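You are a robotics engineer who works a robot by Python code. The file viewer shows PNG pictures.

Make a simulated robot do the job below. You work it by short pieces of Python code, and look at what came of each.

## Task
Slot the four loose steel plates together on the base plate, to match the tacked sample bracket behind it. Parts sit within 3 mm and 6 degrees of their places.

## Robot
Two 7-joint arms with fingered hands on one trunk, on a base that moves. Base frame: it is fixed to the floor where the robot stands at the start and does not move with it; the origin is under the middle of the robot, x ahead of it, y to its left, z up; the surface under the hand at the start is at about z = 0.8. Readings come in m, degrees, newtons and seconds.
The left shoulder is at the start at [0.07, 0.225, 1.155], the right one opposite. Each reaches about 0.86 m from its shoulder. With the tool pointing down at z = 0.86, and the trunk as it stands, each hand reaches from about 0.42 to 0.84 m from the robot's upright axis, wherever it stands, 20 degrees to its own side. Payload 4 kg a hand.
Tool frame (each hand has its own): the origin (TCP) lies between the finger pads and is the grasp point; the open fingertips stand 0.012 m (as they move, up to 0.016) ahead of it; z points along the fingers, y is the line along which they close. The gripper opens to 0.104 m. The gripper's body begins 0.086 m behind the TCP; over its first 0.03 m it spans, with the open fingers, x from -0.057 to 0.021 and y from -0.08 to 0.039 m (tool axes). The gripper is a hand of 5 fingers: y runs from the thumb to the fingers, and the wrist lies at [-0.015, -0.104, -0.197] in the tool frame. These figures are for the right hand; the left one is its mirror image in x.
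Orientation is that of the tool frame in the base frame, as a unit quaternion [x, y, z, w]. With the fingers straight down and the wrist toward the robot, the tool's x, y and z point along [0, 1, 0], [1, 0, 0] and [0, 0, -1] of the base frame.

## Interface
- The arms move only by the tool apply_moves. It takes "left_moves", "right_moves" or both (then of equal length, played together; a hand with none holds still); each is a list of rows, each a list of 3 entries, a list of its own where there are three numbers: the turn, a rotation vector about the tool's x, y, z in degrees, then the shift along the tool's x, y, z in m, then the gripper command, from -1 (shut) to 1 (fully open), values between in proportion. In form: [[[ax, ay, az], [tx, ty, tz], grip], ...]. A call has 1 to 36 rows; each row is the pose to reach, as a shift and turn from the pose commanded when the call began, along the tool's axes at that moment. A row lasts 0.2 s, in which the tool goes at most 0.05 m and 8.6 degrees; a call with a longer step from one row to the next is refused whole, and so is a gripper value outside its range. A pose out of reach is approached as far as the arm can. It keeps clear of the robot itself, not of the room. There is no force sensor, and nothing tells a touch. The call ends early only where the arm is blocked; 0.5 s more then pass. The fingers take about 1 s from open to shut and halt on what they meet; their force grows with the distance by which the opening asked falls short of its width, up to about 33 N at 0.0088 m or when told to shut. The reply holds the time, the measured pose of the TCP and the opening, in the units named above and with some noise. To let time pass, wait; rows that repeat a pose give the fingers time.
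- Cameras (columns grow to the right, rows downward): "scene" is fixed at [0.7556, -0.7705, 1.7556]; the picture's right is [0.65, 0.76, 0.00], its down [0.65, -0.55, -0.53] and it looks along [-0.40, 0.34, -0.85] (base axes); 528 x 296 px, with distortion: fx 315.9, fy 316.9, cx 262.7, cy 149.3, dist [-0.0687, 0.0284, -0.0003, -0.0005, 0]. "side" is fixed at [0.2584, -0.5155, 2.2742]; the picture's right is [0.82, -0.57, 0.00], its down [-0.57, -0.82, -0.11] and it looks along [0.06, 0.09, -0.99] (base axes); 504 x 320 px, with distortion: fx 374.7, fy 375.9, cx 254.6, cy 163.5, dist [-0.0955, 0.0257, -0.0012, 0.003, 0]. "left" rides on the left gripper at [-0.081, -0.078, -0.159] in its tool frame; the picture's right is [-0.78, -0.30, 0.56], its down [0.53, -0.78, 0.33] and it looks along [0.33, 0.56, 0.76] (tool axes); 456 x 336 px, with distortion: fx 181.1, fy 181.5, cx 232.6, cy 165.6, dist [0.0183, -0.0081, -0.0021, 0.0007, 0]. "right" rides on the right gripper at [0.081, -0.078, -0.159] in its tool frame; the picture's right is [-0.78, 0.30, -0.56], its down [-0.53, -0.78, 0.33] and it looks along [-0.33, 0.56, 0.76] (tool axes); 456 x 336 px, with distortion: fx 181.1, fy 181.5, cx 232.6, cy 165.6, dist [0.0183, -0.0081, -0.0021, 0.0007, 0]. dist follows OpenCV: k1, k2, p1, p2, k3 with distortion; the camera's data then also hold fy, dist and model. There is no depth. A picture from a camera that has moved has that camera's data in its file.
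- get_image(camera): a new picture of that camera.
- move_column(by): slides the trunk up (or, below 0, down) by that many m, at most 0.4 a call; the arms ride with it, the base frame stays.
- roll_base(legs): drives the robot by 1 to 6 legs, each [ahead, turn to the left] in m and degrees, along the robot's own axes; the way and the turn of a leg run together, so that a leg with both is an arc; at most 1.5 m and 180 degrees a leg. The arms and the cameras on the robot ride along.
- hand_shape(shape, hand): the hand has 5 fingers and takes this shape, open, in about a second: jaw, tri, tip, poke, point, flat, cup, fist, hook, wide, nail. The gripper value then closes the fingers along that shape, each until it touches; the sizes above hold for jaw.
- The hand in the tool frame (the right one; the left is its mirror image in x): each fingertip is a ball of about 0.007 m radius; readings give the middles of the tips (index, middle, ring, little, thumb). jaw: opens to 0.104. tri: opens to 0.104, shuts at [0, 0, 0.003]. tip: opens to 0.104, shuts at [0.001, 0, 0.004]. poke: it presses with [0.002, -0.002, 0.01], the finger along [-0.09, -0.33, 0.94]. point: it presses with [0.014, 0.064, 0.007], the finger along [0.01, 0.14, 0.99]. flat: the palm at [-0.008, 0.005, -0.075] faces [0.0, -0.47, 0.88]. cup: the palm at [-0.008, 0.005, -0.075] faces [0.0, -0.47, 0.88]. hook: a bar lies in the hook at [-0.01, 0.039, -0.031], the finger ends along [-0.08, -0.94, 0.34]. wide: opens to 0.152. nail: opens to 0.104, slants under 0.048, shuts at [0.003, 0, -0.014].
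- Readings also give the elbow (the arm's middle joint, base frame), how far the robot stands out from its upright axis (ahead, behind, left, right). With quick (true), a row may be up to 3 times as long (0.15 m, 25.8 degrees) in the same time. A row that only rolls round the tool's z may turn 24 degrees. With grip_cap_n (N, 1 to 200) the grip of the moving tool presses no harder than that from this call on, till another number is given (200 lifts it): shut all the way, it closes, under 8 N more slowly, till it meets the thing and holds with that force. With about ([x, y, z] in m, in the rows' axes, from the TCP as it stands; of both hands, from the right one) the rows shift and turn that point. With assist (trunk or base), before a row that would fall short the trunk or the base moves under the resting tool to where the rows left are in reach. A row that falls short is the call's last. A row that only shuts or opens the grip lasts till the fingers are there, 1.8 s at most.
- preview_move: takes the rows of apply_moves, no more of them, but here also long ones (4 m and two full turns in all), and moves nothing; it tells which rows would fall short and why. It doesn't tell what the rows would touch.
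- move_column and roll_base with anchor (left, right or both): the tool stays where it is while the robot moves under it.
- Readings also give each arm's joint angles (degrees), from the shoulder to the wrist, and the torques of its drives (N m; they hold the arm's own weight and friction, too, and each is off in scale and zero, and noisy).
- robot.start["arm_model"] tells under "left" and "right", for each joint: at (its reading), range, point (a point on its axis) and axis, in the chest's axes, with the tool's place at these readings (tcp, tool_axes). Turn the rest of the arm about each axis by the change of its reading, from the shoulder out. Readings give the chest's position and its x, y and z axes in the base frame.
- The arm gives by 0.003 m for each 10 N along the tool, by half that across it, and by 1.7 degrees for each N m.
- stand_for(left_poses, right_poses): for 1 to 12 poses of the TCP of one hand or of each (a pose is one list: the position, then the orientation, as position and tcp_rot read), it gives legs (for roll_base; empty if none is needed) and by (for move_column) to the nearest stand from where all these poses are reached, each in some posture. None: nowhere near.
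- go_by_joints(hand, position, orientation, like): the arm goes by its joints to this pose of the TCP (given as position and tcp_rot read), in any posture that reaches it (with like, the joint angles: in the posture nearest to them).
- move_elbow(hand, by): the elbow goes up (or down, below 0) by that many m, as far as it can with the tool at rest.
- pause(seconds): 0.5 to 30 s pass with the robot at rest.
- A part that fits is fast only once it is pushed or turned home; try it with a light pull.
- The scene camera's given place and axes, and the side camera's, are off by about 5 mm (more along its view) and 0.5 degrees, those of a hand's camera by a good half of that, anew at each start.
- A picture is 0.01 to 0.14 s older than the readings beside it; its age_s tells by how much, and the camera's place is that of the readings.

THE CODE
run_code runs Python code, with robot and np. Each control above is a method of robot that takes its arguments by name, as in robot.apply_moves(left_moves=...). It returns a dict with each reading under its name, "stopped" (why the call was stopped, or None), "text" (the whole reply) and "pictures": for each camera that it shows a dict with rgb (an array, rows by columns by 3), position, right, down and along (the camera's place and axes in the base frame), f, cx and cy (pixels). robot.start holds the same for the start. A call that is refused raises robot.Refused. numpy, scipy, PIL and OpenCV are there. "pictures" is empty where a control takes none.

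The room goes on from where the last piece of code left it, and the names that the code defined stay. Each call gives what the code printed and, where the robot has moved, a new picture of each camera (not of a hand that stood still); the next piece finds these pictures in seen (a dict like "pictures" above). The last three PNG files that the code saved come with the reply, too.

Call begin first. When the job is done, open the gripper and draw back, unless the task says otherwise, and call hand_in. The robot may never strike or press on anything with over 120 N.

Request:
begin()

```text
The code runs in /workdir/runs/start0.
time: 0.0
left_position: [0.5077, -0.0419, 1.0421]
left_tcp_rot: [0.707, 0.707, 0.0, 0.0]
left_grip_width: 0.1036
left_shape: jaw
left_fingertips: [[-0.0062, 0.0578, 0.0028], [0.0109, 0.0584, 0.0038], [0.0285, 0.06, 0.0003], [0.0428, 0.0563, -0.0193], [0.0006, -0.0584, 0.0017]]
left_joint angles: [75.9, 5.9, -59.9, 104.0, 40.1, -115.2, 71.9]
left_joint torques: [16.44, -1.88, 4.92, 1.16, -0.75, 0.42, -0.17]
left_elbow: [0.3932, 0.2406, 1.0863]
right_position: [0.3597, -0.4788, 1.0807]
right_tcp_rot: [0.707, 0.707, 0.0, 0.0]
right_grip_width: 0.1037
right_shape: jaw
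right_fingertips: [[0.0057, 0.0583, 0.0033], [-0.0111, 0.0589, 0.0039], [-0.028, 0.0589, -0.0002], [-0.0432, 0.0571, -0.0189], [0.0002, -0.0595, 0.0029]]
right_joint angles: [-8.9, 66.4, 56.1, 121.6, 79.9, -104.8, 11.8]
right_joint torques: [3.53, 11.98, 5.18, -0.81, -0.14, 0.6, -0.04]
right_elbow: [0.0623, -0.5336, 1.0377]
trunk travel left (down, up): [-0.65, 0.29]
robot x, y, heading: [0.0018, 0.0023, 0.0]
stands out: [0.583, 0.27, 0.31, 0.6]
chest position: [-0.0006, 0.0017, 1.1536]
chest axes: [[1.0, 0.0, -0.0002], [0.0, 1.0, 0.0002], [0.0002, -0.0002, 1.0]]
at 0 s; pictures: scene, right, left, side
```

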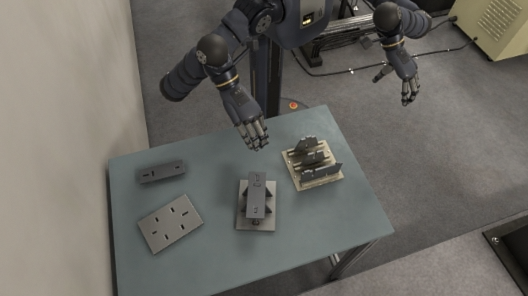

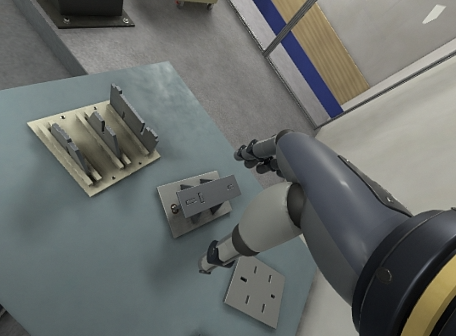

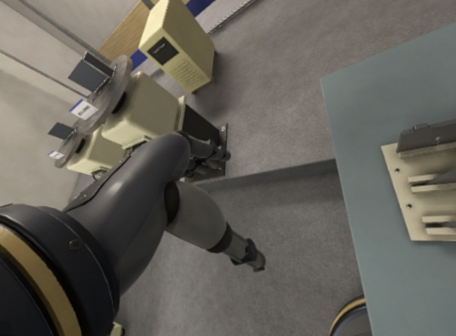

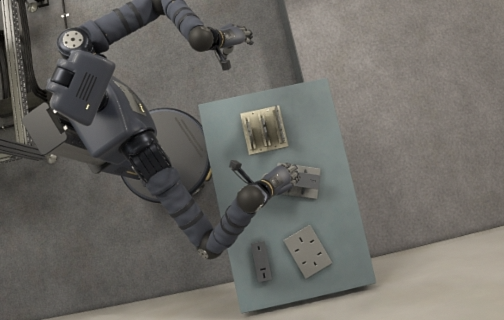

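```python
import cv2, os, json
from PIL import Image
print(robot.start.keys())
P=robot.start['pictures']
for k,v in P.items():
    print(k,{a:(b if a!='rgb' else b.shape) for a,b in v.items()})
def crop(pic,x0,y0,x1,y1,s,name):
    im=pic['rgb'][y0:y1,x0:x1]
    im=cv2.resize(im,None,fx=s,fy=s,interpolation=cv2.INTER_CUBIC)
    Image.fromarray(im).save(name)
crop(P['scene'],120,120,380,270,5,'a.png')
crop(P['right'],10,70,300,335,4,'b.png')
crop(P['side'],200,90,370,300,5,'c.png')
print(robot.start['arm_model'])
```

```text
dict_keys(['stopped', 'text', 'time', 'left_position', 'left_tcp_rot', 'left_grip_width', 'left_shape', 'left_fingertips', 'left_joint angles', 'left_joint torques', 'left_elbow', 'right_position', 'right_tcp_rot', 'right_grip_width', 'right_shape', 'right_fingertips', 'right_joint angles', 'right_joint torques', 'right_elbow', 'trunk travel left (down, up)', 'robot x, y, heading', 'stands out', 'chest position', 'chest axes', 'pictures', 'arm_model'])
scene {'position': array([ 0.7556, -0.7705,  1.7556]), 'right': array([0.6485, 0.7612, 0.    ]), 'down': array([ 0.6455, -0.5499, -0.53  ]), 'along': array([-0.4034,  0.3437, -0.848 ]), 'f': 315.9, 'cx': 262.7, 'cy': 149.3, 'fy': 316.9, 'dist': array([-0.0687,  0.0284, -0.0003, -0.0005,  0.    ]), 'model': 'radial', 'age_s': 0.05, 'rgb': (296, 528, 3)}
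right {'position': array([ 0.2825, -0.3967,  1.2396]), 'right': array([ 0.2962, -0.777 ,  0.5555]), 'down': array([-0.777 , -0.5342, -0.3328]), 'along': array([ 0.5554, -0.3331, -0.762 ]), 'f': 181.1, 'cx': 232.6, 'cy': 165.6, 'fy': 181.5, 'dist': array([ 0.0183, -0.0081, -0.0021,  0.0007,  0.    ]), 'model': 'radial', 'age_s': 0.05, 'rgb': (336, 456, 3)}
left {'position': array([ 0.4291, -0.1251,  1.2026]), 'right': array([-0.2954, -0.7756, -0.5579]), 'down': array([-0.7761,  0.5354, -0.3332]), 'along': array([ 0.5571,  0.3345, -0.7601]), 'f': 181.1, 'cx': 232.6, 'cy': 165.6, 'fy': 181.5, 'dist': array([ 0.0183, -0.0081, -0.0021,  0.0007,  0.    ]), 'model': 'radial', 'age_s': 0.026, 'rgb': (336, 456, 3)}
side {'position': array([ 0.2584, -0.5155,  2.2742]), 'right': array([ 0.8204, -0.5718,  0.    ]), 'down': array([-0.5683, -0.8154, -0.1103]), 'along': array([ 0.0631,  0.0905, -0.9939]), 'f': 374.7, 'cx': 254.6, 'cy': 163.5, 'fy': 375.9, 'dist': array([-0.0955,  0.0257, -0.0012,  0.003 ,  0.    ]), 'model': 'radial', 'age_s': 0.026, 'rgb': (320, 504, 3)}
{'left': {'at': [75.9, 5.89, -59.94, 103.98, 40.14, -115.17, 71.88], 'range': [[-66.0, 170.0], [-23.0, 147.0], [-147.0, 147.0], [2.0, 144.0], [-164.0, 164.0], [-115.0, 115.0], [-172.0, 172.0]], 'point': [[0.0698, 0.1552, 0.0], [0.0698, 0.2252, 0.0], [0.1653, 0.2354, -0.0239], [0.3924, 0.2419, -0.0706], [0.409, 0.1544, -0.0225], [0.4024, -0.0269, 0.0848], [0.4355, -0.0269, 0.0409]], 'axis': [[0.0, -1.0, 0.0002], [0.2434, 0.0002, 0.9699], [-0.9648, -0.1025, 0.2422], [-0.1608, -0.4985, -0.8519], [0.0312, 0.8601, -0.5092], [-0.759, -0.3111, -0.572], [-0.6019, 0.0002, 0.7985]], 'slides': [False, False, False, False, False, False, False], 'tcp': [0.5069, -0.042, -0.1124], 'tool_axes': [[0.0, 1.0, -0.0002], [1.0, 0.0, 0.0002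], [0.0002, -0.0002, -1.0]]}, 'right': {'at': [-8.88, 66.44, 56.05, 121.57, 79.93, -104.79, 11.79], 'range': [[-66.0, 170.0], [-23.0, 147.0], [-147.0, 147.0], [2.0, 144.0], [-164.0, 164.0], [-115.0, 115.0], [-172.0, 172.0]], 'point': [[0.0698, -0.1548, 0.0001], [0.0698, -0.2248, 0.0001], [0.0637, -0.3155, -0.039], [0.0629, -0.5339, -0.1168], [0.1286, -0.5334, -0.0399], [0.2555, -0.4918, 0.1232], [0.2886, -0.4917, 0.0792]], 'axis': [[0.0, -1.0, 0.0002], [-0.988, 0.0, 0.1542], [-0.0616, -0.9167, -0.3948], [-0.7407, -0.2231, 0.6338], [0.6023, 0.1975, 0.7734], [0.1636, -0.9789, 0.1226], [0.6017, 0.0005, -0.7987]], 'slides': [False, False, False, False, False, False, False], 'tcp': [0.3599, -0.4767, -0.0741], 'tool_axes': [[-0.0004, 1.0, 0.0003], [1.0, 0.0004, -0.0001], [-0.0001, 0.0003, -1.0]]}}
at 0 s; pictures: a.png, b.png, c.png
```

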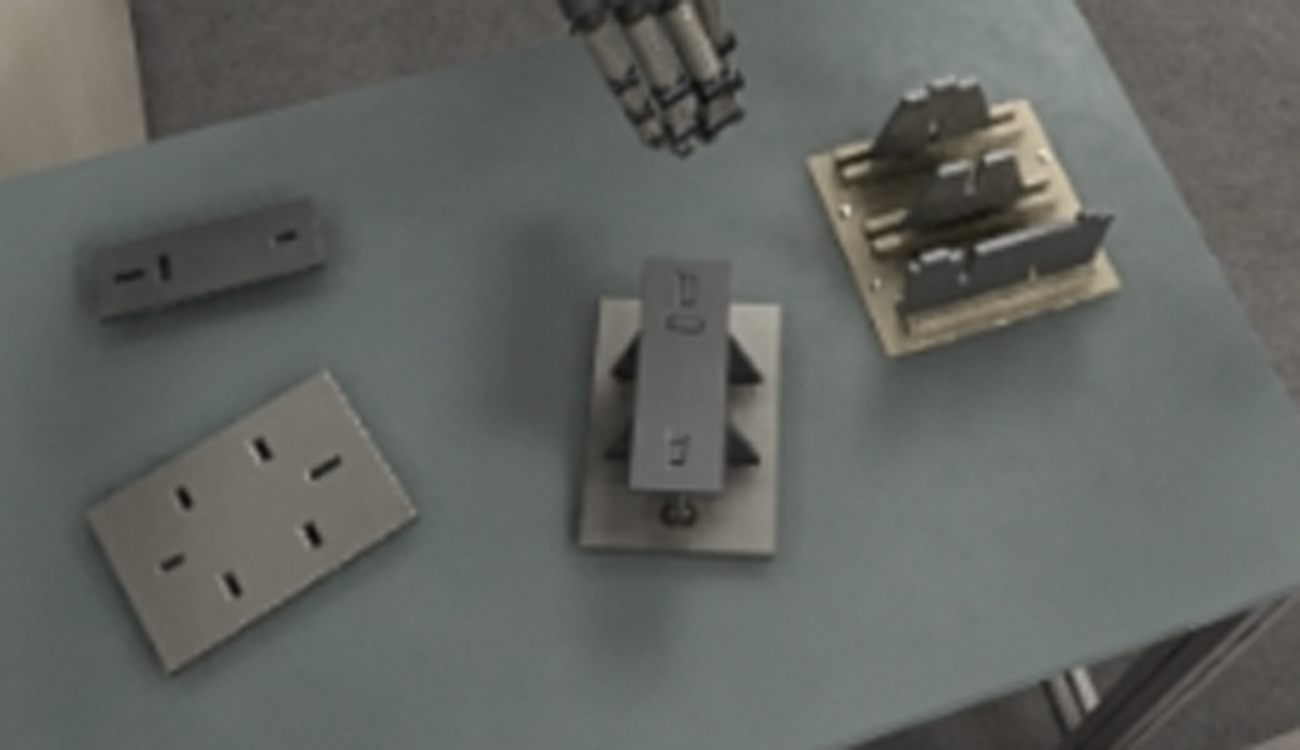

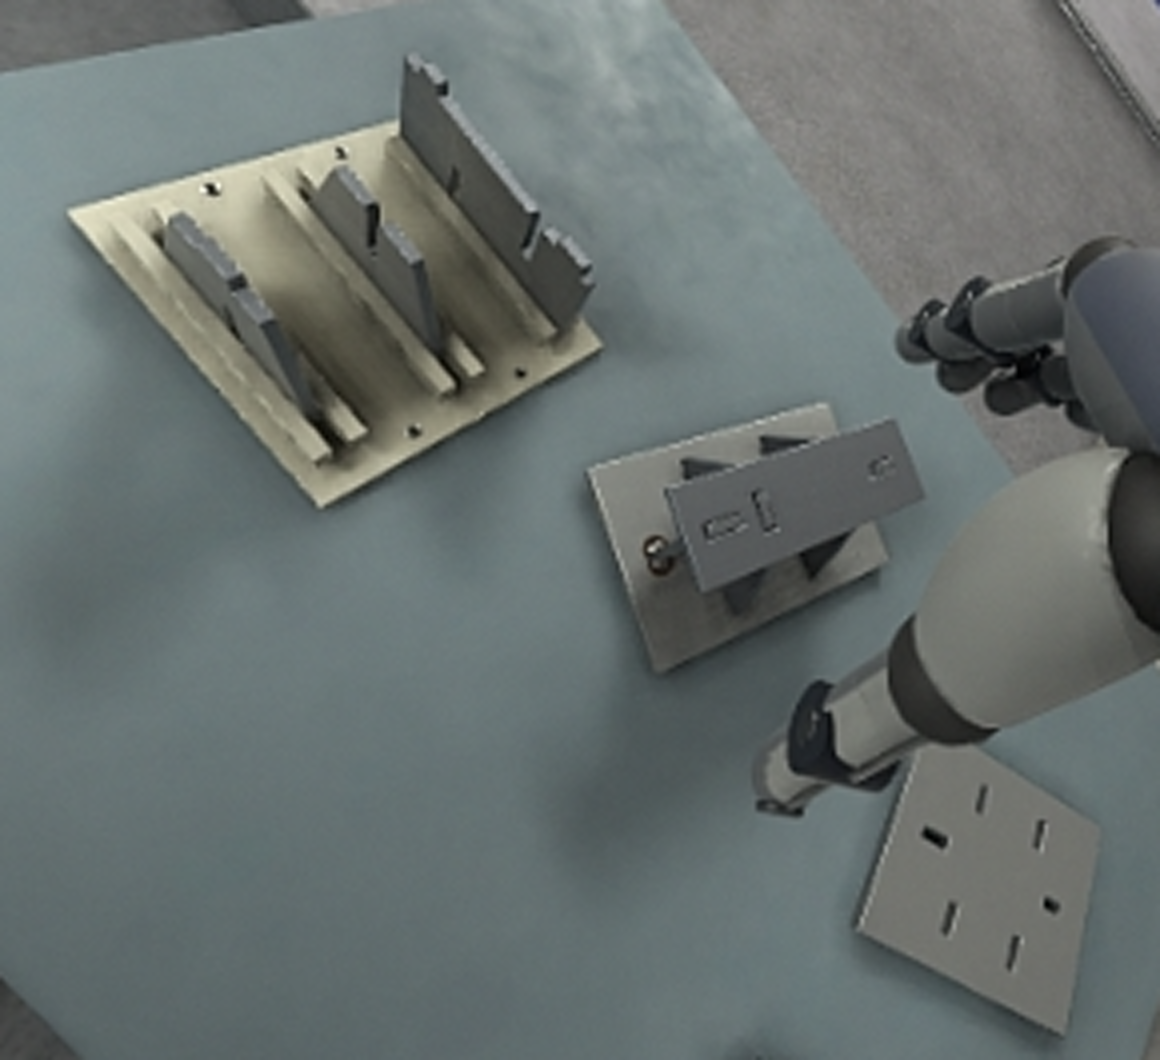

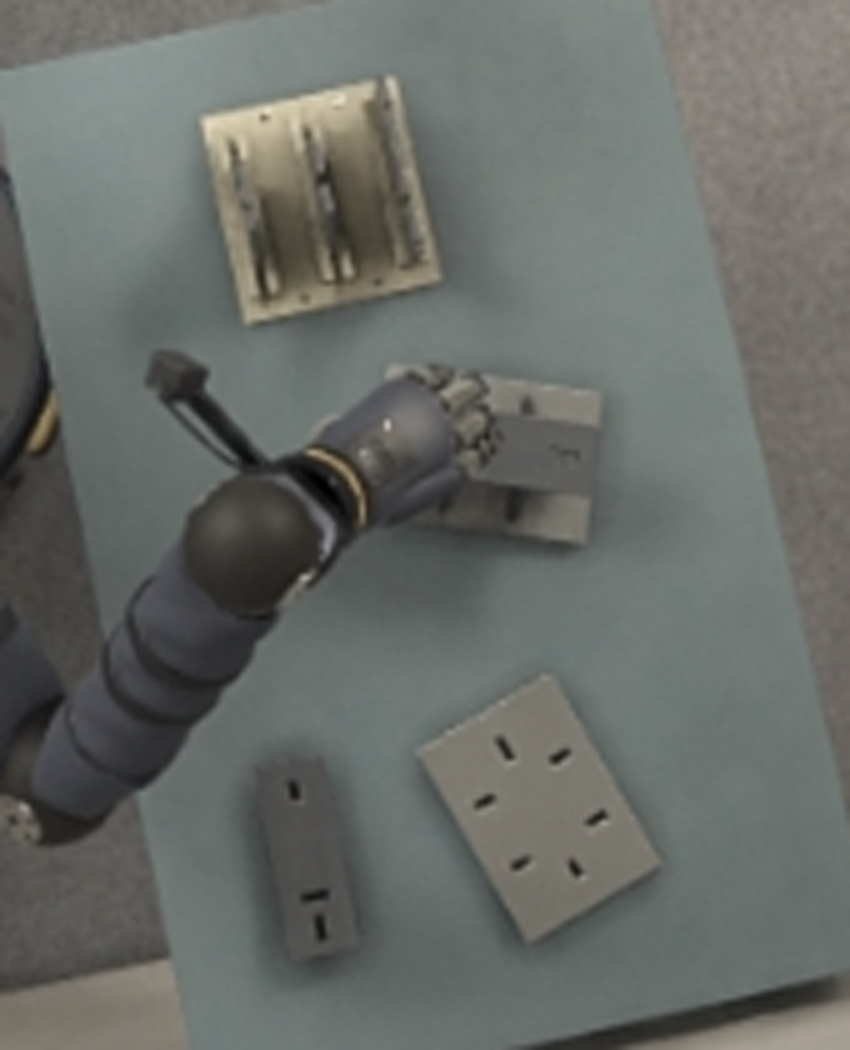

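```python
from scipy.spatial.transform import Rotation as Rot
from scipy.optimize import least_squares
np.set_printoptions(precision=4,suppress=True,linewidth=150)
def Kof(p): return np.array([[p['f'],0,p['cx']],[0,p['fy'],p['cy']],[0,0,1.]])
def Rof(p):
    M=np.array([p['right'],p['down'],p['along']],float)
    u,s,vt=np.linalg.svd(M); return u@vt
def ray(p,uv):
    uv=np.array(uv,float).reshape(-1,1,2)
    n=cv2.undistortPointsIter(uv,Kof(p),np.array(p['dist'],float),None,None,(3,50,1e-9)).reshape(-1,2)
    d=np.c_[n,np.ones(len(n))]@Rof(p)
    return d/np.linalg.norm(d,axis=1,keepdims=True)
def onz(p,uv,z):
    d=ray(p,uv); c=np.array(p['position'])
    t=(z-c[2])/d[:,2]
    return c+d*t[:,None]
def proj(p,X):
    X=np.array(X,float).reshape(-1,3)
    Xc=(X-np.array(p['position']))@Rof(p).T
    uv,_=cv2.projectPoints(Xc,np.zeros(3),np.zeros(3),Kof(p),np.array(p['dist'],float))
    return uv.reshape(-1,2)
def tri(obs):
    A=np.zeros((3,3));b=np.zeros(3)
    for p,uv in obs:
        d=ray(p,uv)[0];M=np.eye(3)-np.outer(d,d);A+=M;b+=M@np.array(p['position'])
    X=np.linalg.solve(A,b)
    return X,[np.linalg.norm(proj(p,X)[0]-np.array(uv)) for p,uv in obs]
def un(pts,x0,y0,s): return (np.array(pts,float)+0.5)/s-0.5+np.array([x0,y0])
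sc=lambda q:un(q,120,120,5); ri=lambda q:un(q,10,70,4); si=lambda q:un(q,200,90,5)
print('base corners')
for a,b in [((326,370),(418,751)),((418,515),(548,673)),((171,673),(661,866)),((86,516),(531,943))]:
    print(tri([(P['scene'],sc(a)),(P['side'],si(b))]))
print('top')
for a,b in [((312,198),(257,764)),((326,264),(323,752)),((102,320),(359,949)),((90,254),(292,962))]:
    print(tri([(P['scene'],sc(a)),(P['side'],si(b))]))
print('rack')
for a,b,c in [((808,159),(246,324),(322,508)),((1027,100),(202,117),(68,212)),((1121,288),(396,74),(405,118)),((891,356),(443,279),(602,347))]:
    print(tri([(P['scene'],sc(a)),(P['side'],si(b)),(P['right'],ri(c))]))
print('sample base')
for a,c in [((600,297),(657,672)),((781,305),(587,469)),((775,554),(829,403)),((580,547),(888,565))]:
    print(tri([(P['scene'],sc(a)),(P['right'],ri(c))]))
print('sample top')
for a,c in [((644,258),(701,592)),((731,261),(665,488)),((724,491),(892,419)),((630,488),(926,496))]:
    print(tri([(P['scene'],sc(a)),(P['right'],ri(c))]))
print('table',onz(P['side'],[(199,104),(327,80),(376,284),(241,312)],0.8))
```

```text
base corners
(array([ 0.2721, -0.6893,  0.8119]), [np.float64(0.5850265868800991), np.float64(0.488748598444236)])
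(array([ 0.3893, -0.6989,  0.8076]), [np.float64(0.6234401713450841), np.float64(0.49531854432502315)])
(array([ 0.3752, -0.8683,  0.8104]), [np.float64(0.3484909455143602), np.float64(0.25899402701883756)])
(array([ 0.2589, -0.8585,  0.8134]), [np.float64(0.7566318848099279), np.float64(0.592562495340195)])
top
(array([ 0.1649, -0.6265,  0.8241]), [np.float64(0.8819625084657979), np.float64(0.7834139598596437)])
(array([ 0.2117, -0.6474,  0.8207]), [np.float64(0.6435661772411346), np.float64(0.5579377963843702)])
(array([ 0.1489, -0.7847,  0.8188]), [np.float64(0.4774561542191318), np.float64(0.40305729953448527)])
(array([ 0.101 , -0.7651,  0.8197]), [np.float64(1.014353714556368), np.float64(0.8779549537667862)])
rack
(array([ 0.351 , -0.3363,  0.7988]), [np.float64(0.6622636792688799), np.float64(0.8742303690365805), np.float64(2.6892509496119326)])
(array([ 0.4176, -0.1797,  0.8019]), [np.float64(1.1385742007936854), np.float64(0.6715433349469244), np.float64(4.282643999495156)])
(array([ 0.5655, -0.237 ,  0.7934]), [np.float64(1.5228662265590673), np.float64(1.3139992956543907), np.float64(3.718604911028304)])
(array([ 0.5005, -0.3973,  0.7986]), [np.float64(0.7594717212006986), np.float64(0.7243997386592589), np.float64(1.127164272258914)])
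sample base
(array([ 0.3427, -0.5179,  0.8022]), [np.float64(0.661323328535203), np.float64(1.020439785782462)])
(array([ 0.4252, -0.4281,  0.8009]), [np.float64(0.7107107511449933), np.float64(1.0280530350135348)])
(array([ 0.5511, -0.5461,  0.8059]), [np.float64(0.5378550915818409), np.float64(0.56571132989274)])
(array([ 0.4681, -0.6353,  0.802 ]), [np.float64(0.04368792345670348), np.float64(0.04857616203966078)])
sample top
(array([ 0.3725, -0.4998,  0.8787]), [np.float64(0.780786763785713), np.float64(1.2521428549680573)])
(array([ 0.4096, -0.4597,  0.8796]), [np.float64(0.7937576161762706), np.float64(1.234387835254369)])
(array([ 0.5202, -0.5625,  0.8817]), [np.float64(0.27112698700293836), np.float64(0.30843885148794864)])
(array([ 0.4848, -0.6024,  0.8835]), [np.float64(0.5271359498094369), np.float64(0.6160208181608858)])
table [[ 0.3052 -0.0542  0.8   ]
 [ 0.7899 -0.2696  0.8   ]
 [ 0.4696 -1.0369  0.8   ]
 [-0.0197 -0.8217  0.8   ]]
at 0 s; pictures: none, as the robot has not moved
```

```python
crop(P['side'],0,0,504,320,3,'a.png')
crop(P['scene'],0,0,528,296,3,'b.png')
r=robot.get_image(camera='right')
print(r['text']); print(r.keys())
import time
```

```text
taken
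dict_keys(['stopped', 'text', 'taken', 'pictures'])
at 0 s; pictures: a.png, b.png
```

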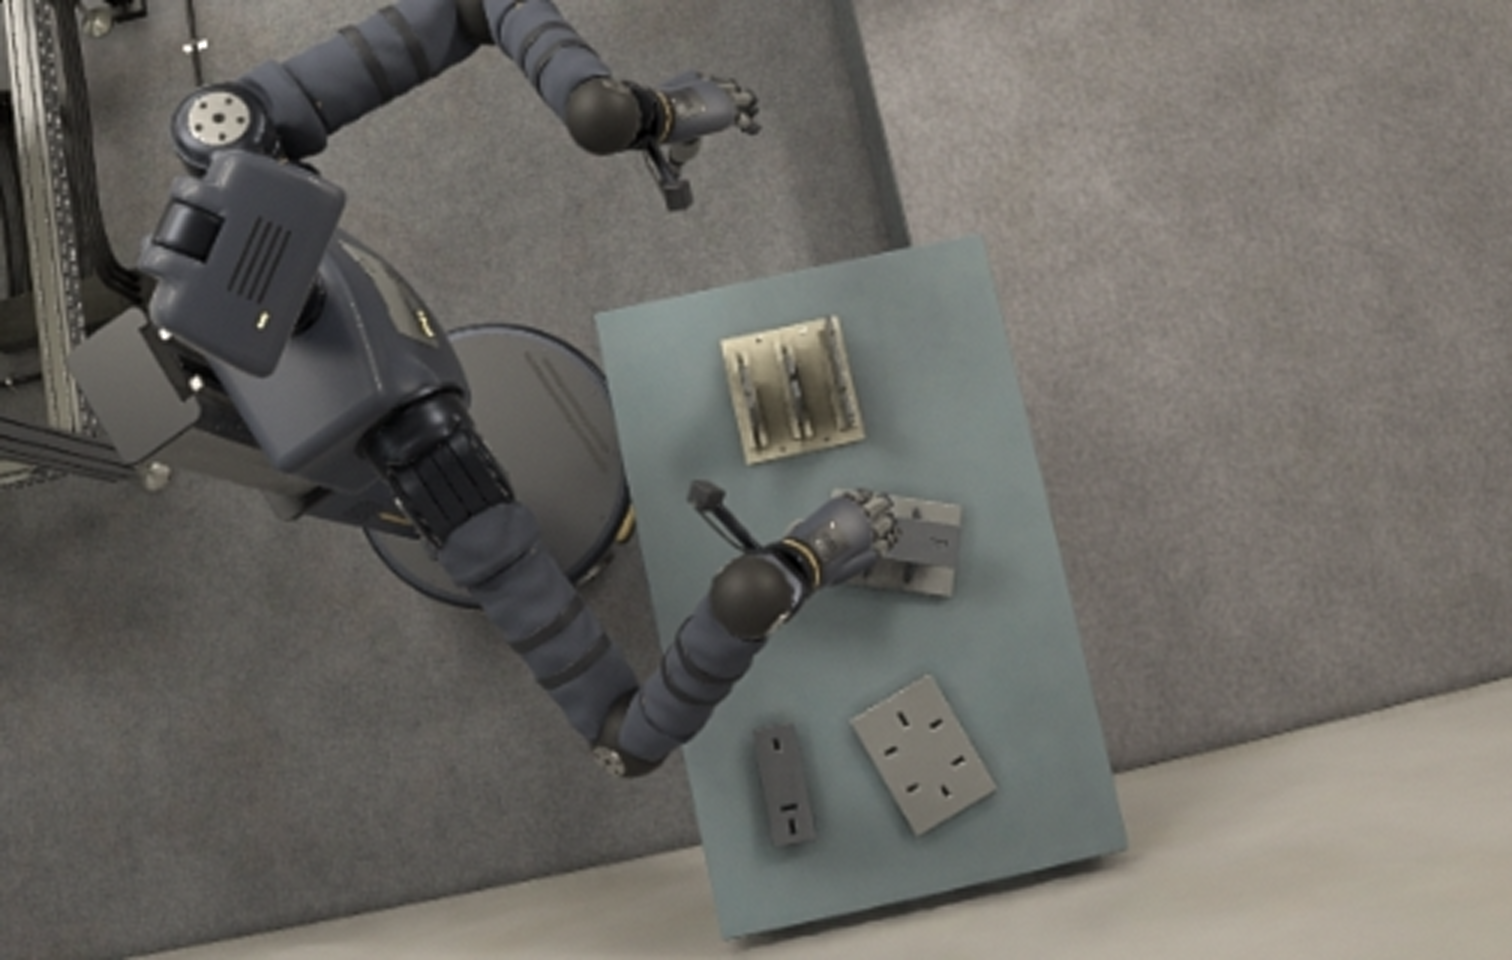

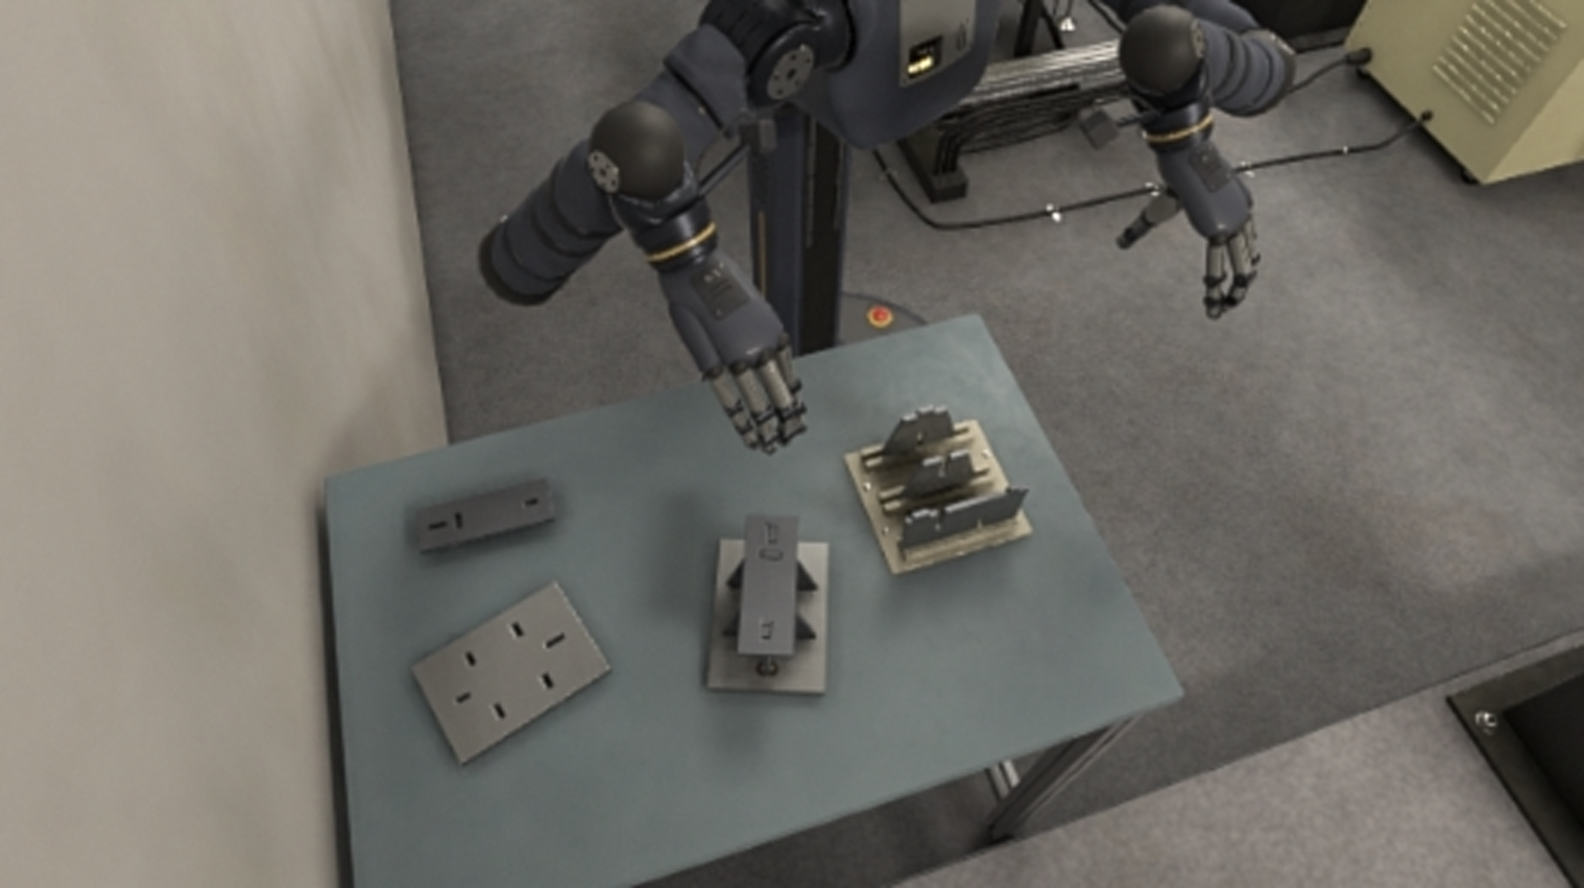

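```python
print(onz(P['side'],un([(130,955),(700,845),(1115,772),(1510,680)],0,0,3),0.0))
print(onz(P['scene'],un([(390,5),(448,440)],0,0,3),0.0))
AM=robot.start['arm_model']
def fk(hand,q):
    m=AM[hand]; T=np.eye(4); pts=[]
    for i in range(7):
        p=np.array(m['point'][i]);a=np.array(m['axis'][i]);a=a/np.linalg.norm(a)
        pts.append(T[:3,:3]@p+T[:3,3])
        R=Rot.from_rotvec(a*np.radians(q[i]-m['at'][i])).as_matrix()
        Ti=np.eye(4);Ti[:3,:3]=R;Ti[:3,3]=p-R@p
        T=T@Ti
    R0=np.array(m['tool_axes']).T
    return T[:3,:3]@np.array(m['tcp'])+T[:3,3], T[:3,:3]@R0, np.array(pts)
last=robot.start
L=[]
for i in range(8):
    r=robot.pause(seconds=0.5); L.append(r)
for k in ['right_position','right_tcp_rot','left_position','robot x, y, heading','chest position','right_joint angles','right_joint torques','right_grip_width']:
    a=np.array([r[k] for r in L]); print(k,a.mean(0),a.std(0))
print(L[0]['right_position'],L[0]['right_tcp_rot'],L[0]['right_joint angles'])
last=r
```

```text
[[-1.2073 -0.3451  0.    ]
 [-0.1066 -0.8128  0.    ]
 [ 0.6554 -1.1734  0.    ]
 [ 1.4435 -1.5138  0.    ]]
[[-2.1697  0.0515  0.    ]
 [-0.5872 -0.6191 -0.    ]]
right_position [ 0.3596 -0.4788  1.0807] [0. 0. 0.]
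right_tcp_rot [0.707 0.707 0.    0.   ] [0. 0. 0. 0.]
left_position [ 0.5077 -0.0419  1.0421] [0. 0. 0.]
robot x, y, heading [0.0018 0.0023 0.    ] [0. 0. 0.]
chest position [-0.0006  0.0016  1.1536] [0. 0. 0.]
right_joint angles [  -8.9     66.4     56.075  121.6     79.9   -104.8     11.8  ] [0.     0.     0.0433 0.     0.     0.     0.    ]
right_joint torques [ 3.53   12.0575  5.1212 -0.7462 -0.1375  0.5875 -0.0413] [0.08   0.0893 0.0777 0.0684 0.0043 0.0066 0.0078]
right_grip_width 0.1037 0.0
[0.3596, -0.4788, 1.0807] [0.707, 0.707, 0.0, 0.0] [-8.9, 66.4, 56.0, 121.6, 79.9, -104.8, 11.8]
at 4 s; pictures: scene, side
```

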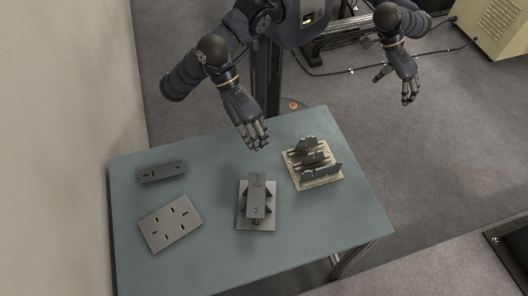

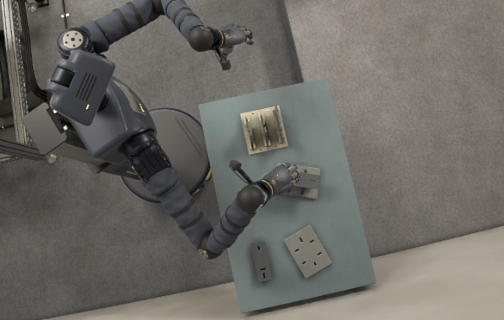

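```python
TH=np.radians(-23.8)
U=np.array([np.cos(TH),np.sin(TH),0]);V=np.array([-np.sin(TH),np.cos(TH),0]);Z=np.array([0,0,1.])
def uvz(u,v,z): return U*u+V*v+Z*z
def touv(p): p=np.array(p); return np.array([p@U,p@V,p[...,2]]).T
def Rdown(h,pitch=0,roll=0):
    # heading h (deg, of tool y); pitch>0: fingers tilt forward; roll about horizontal tool y
    R0=np.array([[0,1,0],[1,0,0],[0,0,-1.]]).T
    return Rot.from_euler('z',h,degrees=True).as_matrix()@Rot.from_euler('x',roll,degrees=True).as_matrix()@Rot.from_euler('y',-pitch,degrees=True).as_matrix()@R0
def meas(hand,r=None):
    r=r or last
    return np.array(r[hand+'_position']),Rot.from_quat(r[hand+'_tcp_rot']).as_matrix()
CMD={h:list(meas(h))+[1.0] for h in ('left','right')}
def sync(hand=None):
    for h in ([hand] if hand else ('left','right')):
        p,R=meas(h);CMD[h][0]=p;CMD[h][1]=R
def rows_to(hand,p,R,g,step=0.03,astep=6,n=None):
    p0,R0,g0=CMD[hand]
    rv=Rot.from_matrix(R0.T@R).as_rotvec(degrees=True); t=R0.T@(np.array(p)-p0)
    if n is None: n=max(1,int(np.ceil(max(np.linalg.norm(t)/step,np.linalg.norm(rv)/astep))))
    return [[list(map(float,rv*k/n)),list(map(float,t*k/n)),float(g)] for k in range(1,n+1)]
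def status(hand):
    p,R=meas(hand);pc,Rc,g=CMD[hand]
    print(hand,'p',p,'err mm',(p-pc)*1000,'rot err',Rot.from_matrix(R@Rc.T).as_rotvec(degrees=True).round(2),'w',last[hand+'_grip_width'],'q',last[hand+'_joint angles'],'elbow uv',touv(last[hand+'_elbow']).round(3))
def go(hand,p=None,R=None,g=None,step=0.03,astep=6,hold=0,quiet=False,**kw):
    global last
    p=CMD[hand][0] if p is None else np.array(p,float);R=CMD[hand][1] if R is None else R;g=CMD[hand][2] if g is None else g
    while True:
        rows=rows_to(hand,p,R,g,step,astep)
        part=rows[:36]; done=len(rows)<=36
        if done: part=(part+[part[-1]]*hold)[:36]
        r=robot.apply_moves(**{hand+'_moves':part},**kw); last=r
        p0,R0,_=CMD[hand]
        CMD[hand]=[p0+R0@np.array(part[-1][1]),R0@Rot.from_rotvec(part[-1][0],degrees=True).as_matrix(),g]
        if r['stopped']:
            print('STOPPED',r['stopped']); print(r['text'][:600]); status(hand); sync(hand); return r
        if done: break
    if not quiet: status(hand)
    return r
def prev(hand,p,R):
    rows=rows_to(hand,p,R,CMD[hand][2],0.04,8)
    if len(rows)>36: rows=rows_to(hand,p,R,CMD[hand][2],n=36)
    r=robot.preview_move(**{hand+'_moves':rows}); print(r['text']); return r
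PICS={}
def snap(cam,name=None,n=1):
    ps=[robot.get_image(camera=cam)['pictures'][cam] for i in range(n)]
    p=dict(ps[-1]); 
    if n>1: p['rgb']=np.mean([q['rgb'].astype(float) for q in ps],0).round().astype(np.uint8)
    p['cam']=cam
    p['tool']={h:meas(h) for h in ('left','right')}
    if name: PICS[name]=p
    return p
def show(p,name='a.png',box=None,s=3,gamma=1.0):
    im=p['rgb']
    if box: im=im[box[1]:box[3],box[0]:box[2]]
    if gamma!=1: im=(255*(im/255.)**gamma).astype(np.uint8)
    Image.fromarray(cv2.resize(im,None,fx=s,fy=s,interpolation=cv2.INTER_CUBIC)).save(name)
for k in P: PICS[k+'0']=dict(P[k],cam=k,tool={h:meas(h,robot.start) for h in ('left','right')})
prev('right',uvz(0.50,-0.19,0.95),Rdown(-24))
```

```text
every row is in reach
right fingertips at the last pose, as now bent (base frame): [[0.437, -0.392, 0.947], [0.431, -0.408, 0.946], [0.424, -0.423, 0.95], [0.416, -0.436, 0.969], [0.327, -0.35, 0.948]]
at 4 s; pictures: scene, side
```

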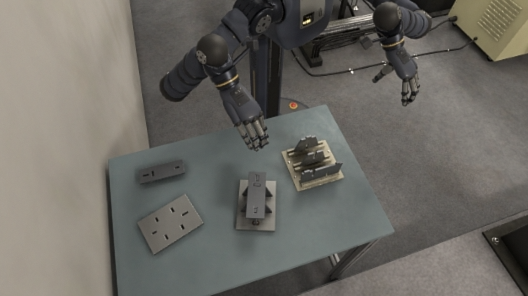

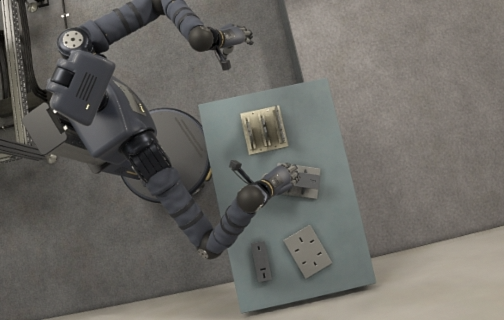

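```python
go('right',uvz(0.50,-0.19,0.95),Rdown(-24))
p=snap('right','r1',4); show(p)
```

```text
right p [ 0.381  -0.3715  0.9503] err mm [0.1938 4.115  0.3   ] rot err [0.03 0.16 0.08] w 0.1035 q [-13.1, 67.3, 21.7, 143.2, 47.9, -95.6, 60.3] elbow uv [ 0.27  -0.461  1.035]
at 6 s; pictures: scene, right, side, a.png
```

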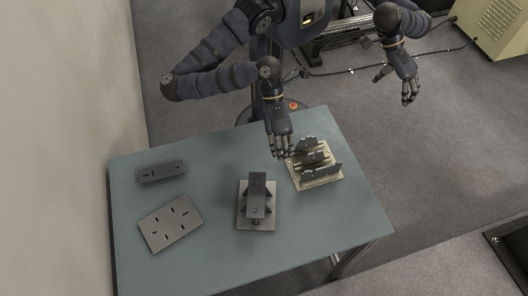

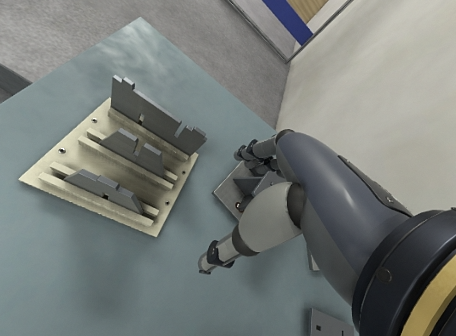

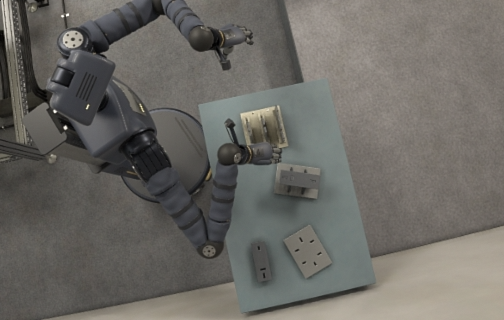

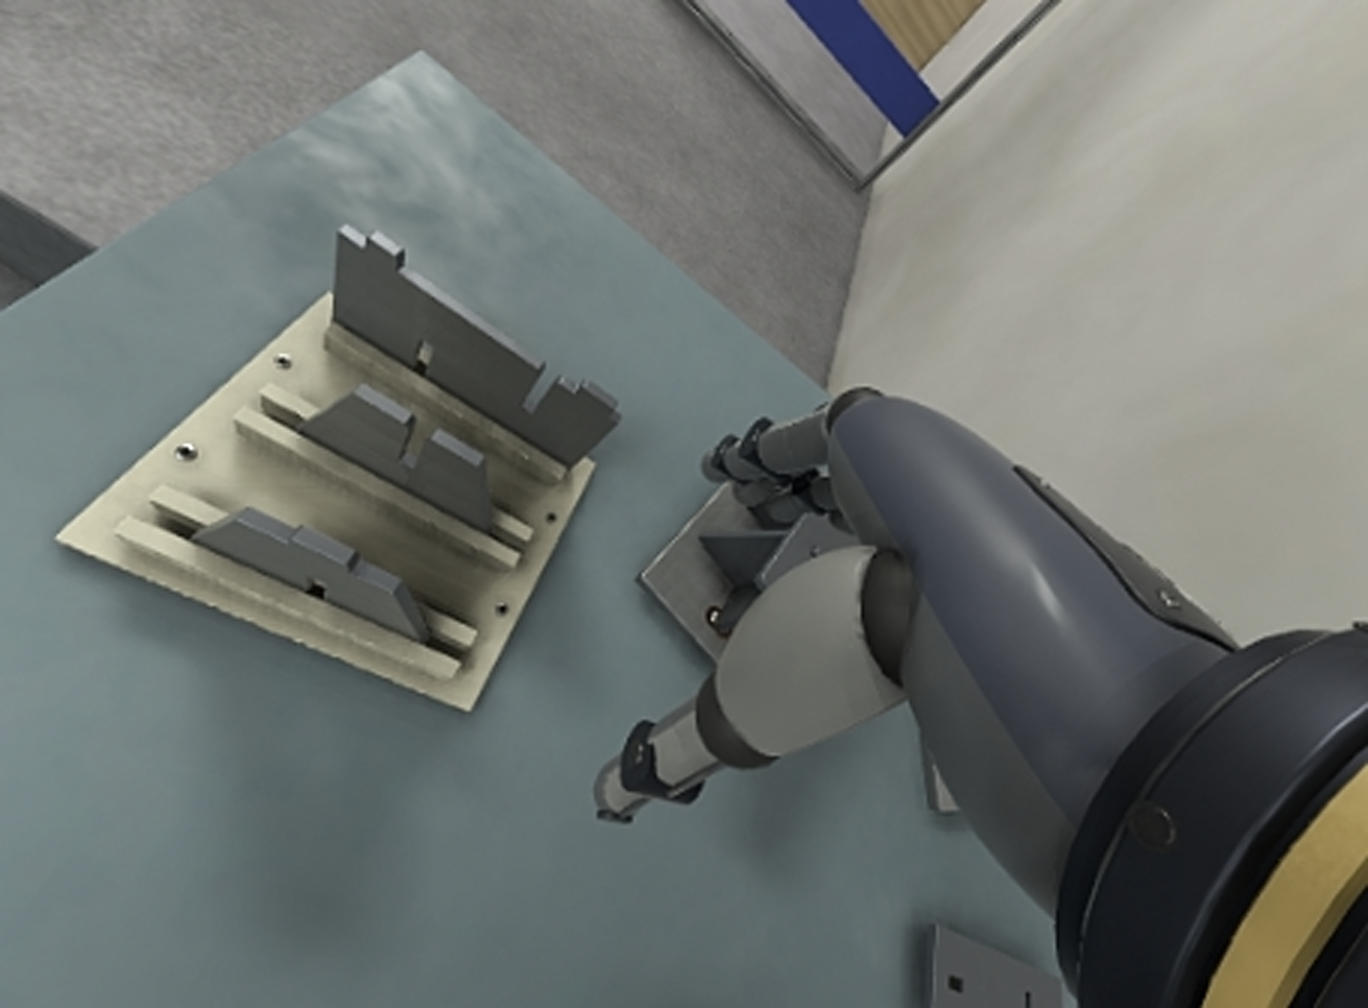

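```python
print(last['text'])
def fkw(hand,r=None):
    r=r or last
    p,R,pts=fk(hand,r[hand+'_joint angles']); C=np.array(r['chest axes']).T; c=np.array(r['chest position'])
    return C@p+c,C@R,pts@C.T+c
print(fkw('right',robot.start)[0],robot.start['right_position'])
print(fkw('right')[0],last['right_position'])
for i in range(3):
    last=robot.pause(seconds=1); status('right')
for k in ['right0','r1']:
    q=PICS[k];pt,Rt=q['tool']['right'];print(Rt.T@(q['position']-pt),Rt.T@Rof(q).T)
print(onz(P['side'],un([(155,478),(0,485),(200,85),(135,300)],0,0,3),0.0))
show(PICS['r1'],'a.png',(10,60,220,245),7,0.8)
```

```text
time: 5.7
left_position: [0.5079, -0.0421, 1.0419]
left_tcp_rot: [0.707, 0.707, 0.0, 0.0]
left_grip_width: 0.1036
left_shape: jaw
left_fingertips: [[-0.0062, 0.0578, 0.0028], [0.0109, 0.0584, 0.0038], [0.0285, 0.06, 0.0003], [0.0428, 0.0563, -0.0193], [0.0006, -0.0584, 0.0017]]
left_joint angles: [75.9, 5.9, -60.0, 103.9, 40.1, -115.1, 71.9]
left_joint torques: [15.97, -1.48, 4.67, 0.86, -0.64, 0.46, -0.15]
left_elbow: [0.3921, 0.2361, 1.0823]
right_position: [0.381, -0.3715, 0.9503]
right_tcp_rot: [0.838, 0.545, -0.001, -0.001]
right_grip_width: 0.1035
right_shape: jaw
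right_fingertips: [[0.0057, 0.0583, 0.0033], [-0.0111, 0.0589, 0.0039], [-0.028, 0.0589, -0.0002], [-0.0432, 0.0571, -0.0189], [0.0002, -0.0595, 0.0029]]
right_joint angles: [-13.1, 67.3, 21.7, 143.2, 47.9, -95.6, 60.3]
right_joint torques: [4.03, 8.8, 5.88, -0.01, -0.63, 0.3, -0.08]
right_elbow: [0.0612, -0.5306, 1.0352]
right joints allow a turn about the tool's z of: [30.0, -110.0]
trunk travel left (down, up): [-0.65, 0.29]
robot x, y, heading: [0.0018, 0.0023, 0.0]
stands out: [0.583, 0.27, 0.31, 0.612]
chest position: [-0.0006, 0.0018, 1.1538]
chest axes: [[1.0, 0.0, -0.0002], [0.0, 1.0, 0.0001], [0.0002, -0.0001, 1.0]]
[ 0.3592 -0.4751  1.0793] [0.3597, -0.4788, 1.0807]
[ 0.3798 -0.3697  0.9481] [0.381, -0.3715, 0.9503]
right p [ 0.3812 -0.3719  0.9505] err mm [0.3938 3.715  0.5   ] rot err [0.19 0.12 0.17] w 0.1035 q [-13.2, 67.1, 22.0, 143.1, 48.0, -95.6, 60.0] elbow uv [ 0.271 -0.463  1.036]
right p [ 0.3812 -0.3719  0.9505] err mm [0.3938 3.715  0.5   ] rot err [0.19 0.12 0.17] w 0.1035 q [-13.2, 67.1, 22.0, 143.1, 48.0, -95.6, 60.0] elbow uv [ 0.271 -0.463  1.036]
right p [ 0.3812 -0.3719  0.9505] err mm [0.3938 3.715  0.5   ] rot err [0.19 0.12 0.17] w 0.1035 q [-13.2, 67.1, 22.0, 143.1, 48.0, -95.6, 60.0] elbow uv [ 0.271 -0.463  1.036]
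[ 0.0821 -0.0772 -0.1589] [[-0.777  -0.5342 -0.3331]
 [ 0.2962 -0.7771  0.5554]
 [-0.5555  0.3328  0.762 ]]
[ 0.0788 -0.0779 -0.1592] [[-0.776  -0.5351 -0.3338]
 [ 0.2966 -0.7767  0.5557]
 [-0.5566  0.3322  0.7615]]
[[-0.6354  0.4488  0.    ]
 [-0.9333  0.6379  0.    ]
 [-0.1084  1.1426  0.    ]
 [-0.4752  0.8057  0.    ]]
at 9 s; pictures: scene, side, a.png
```

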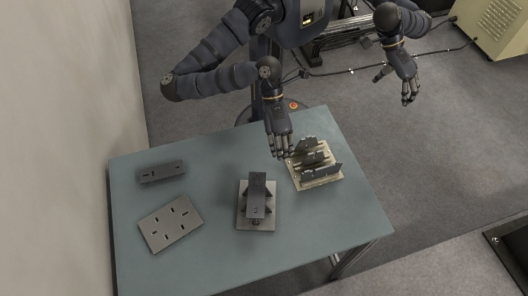

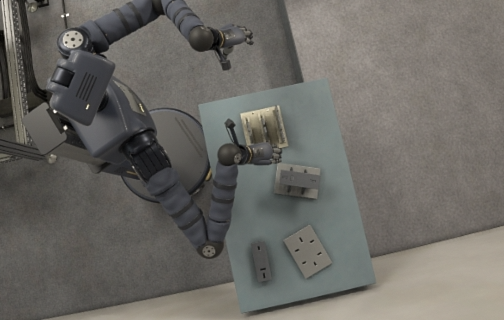

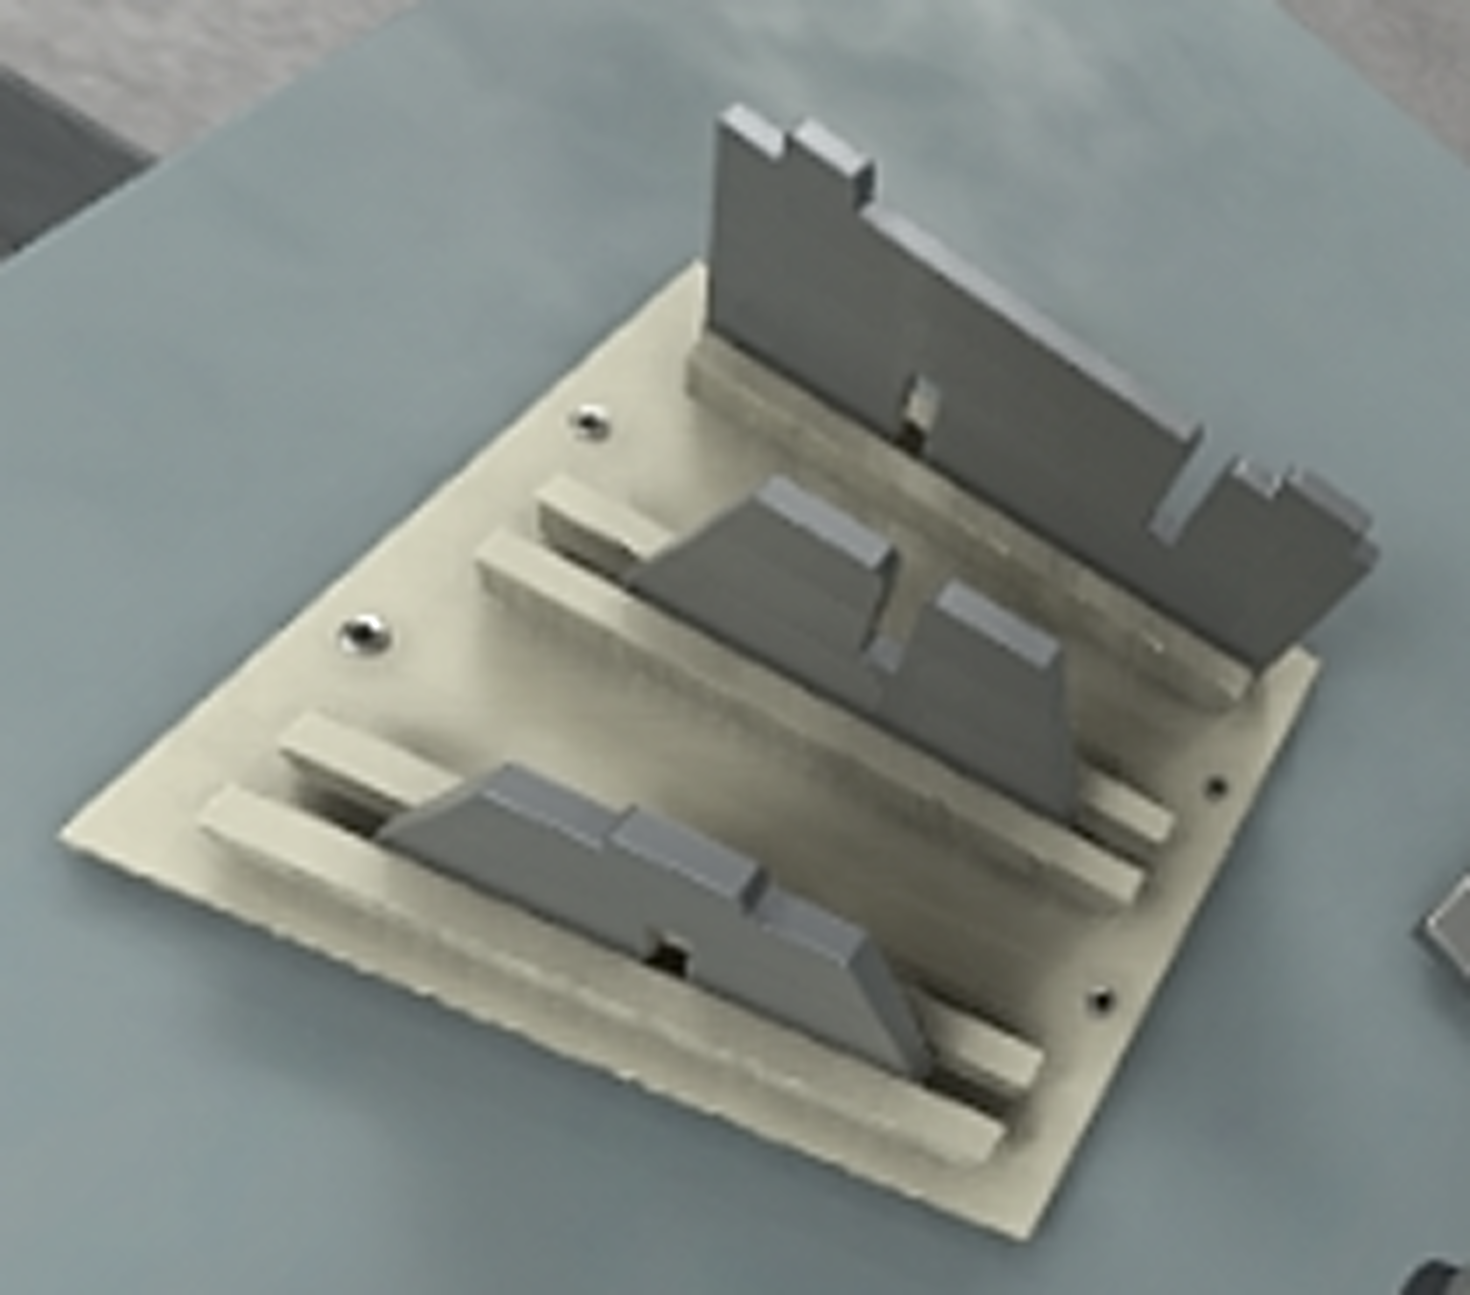

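```python
def onplane(p,uv,p0,n):
    d=ray(p,uv); c=np.array(p['position']); t=((np.array(p0)-c)@n)/(d@n); return c+d*t[:,None]
r1=lambda q:un(q,10,60,7)
p=PICS['r1']
print('rack corners',touv(onz(p,r1([(60,833),(698,259),(1320,660),(1028,1238)]),0.803)))
for nm,a,b,c in [('spine TL',(720,119),(404,60),(1113,220)),('spine TR',(1378,556),(590,288),(905,265))]:
    X,e=tri([(p,r1(a)),(P['right'],ri(b)),(P['scene'],sc(c))]);print(nm,touv(X),e)
for nm,a,b in [('ribB TL',(757,493),(331,172)),('ribB TR',(1048,668),(413,268)),('ribA TL',(480,791),(168,222)),('ribA TR',(845,964),(261,326))]:
    X,e=tri([(p,r1(a)),(P['right'],ri(b))]);print(nm,touv(X),e)
# base plate slots
B=onz(P['scene'],sc([(326,370),(418,515),(171,673),(86,516)]),0.81);c=B.mean(0);ax=(B[0]+B[1]-B[2]-B[3]);ax/=np.linalg.norm(ax);ay=np.cross(Z,ax)
print(c,np.degrees(np.arctan2(ax[1],ax[0])))
f=lambda X:np.c_[(X-c)@ax,(X-c)@ay]*1000
print(f(B));print(f(onz(P['scene'],sc([(310,476),(341,458),(161,569),(184,557),(261,449),(311,534),(183,497),(232,585)]),0.81)))
```

```text
rack corners [[ 0.4525  0.0074  0.803 ]
 [ 0.6163  0.0106  0.803 ]
 [ 0.6192 -0.1626  0.803 ]
 [ 0.4553 -0.1665  0.803 ]]
spine TL [ 0.5962 -0.0053  0.8739] [np.float64(3.633320274526179), np.float64(3.1488245731160918), np.float64(2.2214294460099104)]
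spine TR [ 0.5953 -0.1502  0.8835] [np.float64(2.2570749998495305), np.float64(1.8777869212931395), np.float64(1.5834928443266578)]
ribB TL [ 0.5278 -0.0541  0.8897] [np.float64(1.5774010184659772), np.float64(1.0234820645048799)]
ribB TR [ 0.5303 -0.1055  0.8864] [np.float64(0.9395154831817875), np.float64(0.6745745636732892)]
ribA TL [ 0.4692 -0.0528  0.8833] [np.float64(1.3089828183241599), np.float64(0.8932138774980052)]
ribA TR [ 0.4701 -0.1055  0.8858] [np.float64(0.4593140258020288), np.float64(0.3404620605065668)]
[ 0.3227 -0.7805  0.81  ] 85.13893771594
[[ 84.9012  59.8101]
 [ 84.993  -59.8101]
 [-84.1005 -59.3088]
 [-85.7937  59.3088]]
[[ 41.9953   1.5388]
 [ 63.7973   0.7582]
 [-61.574    1.4348]
 [-46.5831   0.1085]
 [ 24.87    35.5602]
 [ 24.6729 -32.1272]
 [-30.1465  35.4153]
 [-30.1166 -32.6334]]
at 9 s; pictures: none, as the robot has not moved
```

```python
go('right',[0.50,-0.30,1.08],Rdown(0))
print(last['stands out'])
```

```text
right p [ 0.5011 -0.2977  1.0779] err mm [ 1.1  2.3 -2.1] rot err [0.08 0.41 0.16] w 0.1035 q [60.9, 56.8, -28.3, 118.9, 63.3, -103.9, 40.5] elbow uv [ 0.425 -0.354  1.078]
[0.584, 0.27, 0.31, 0.577]
at 11 s; pictures: scene, right, side
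```

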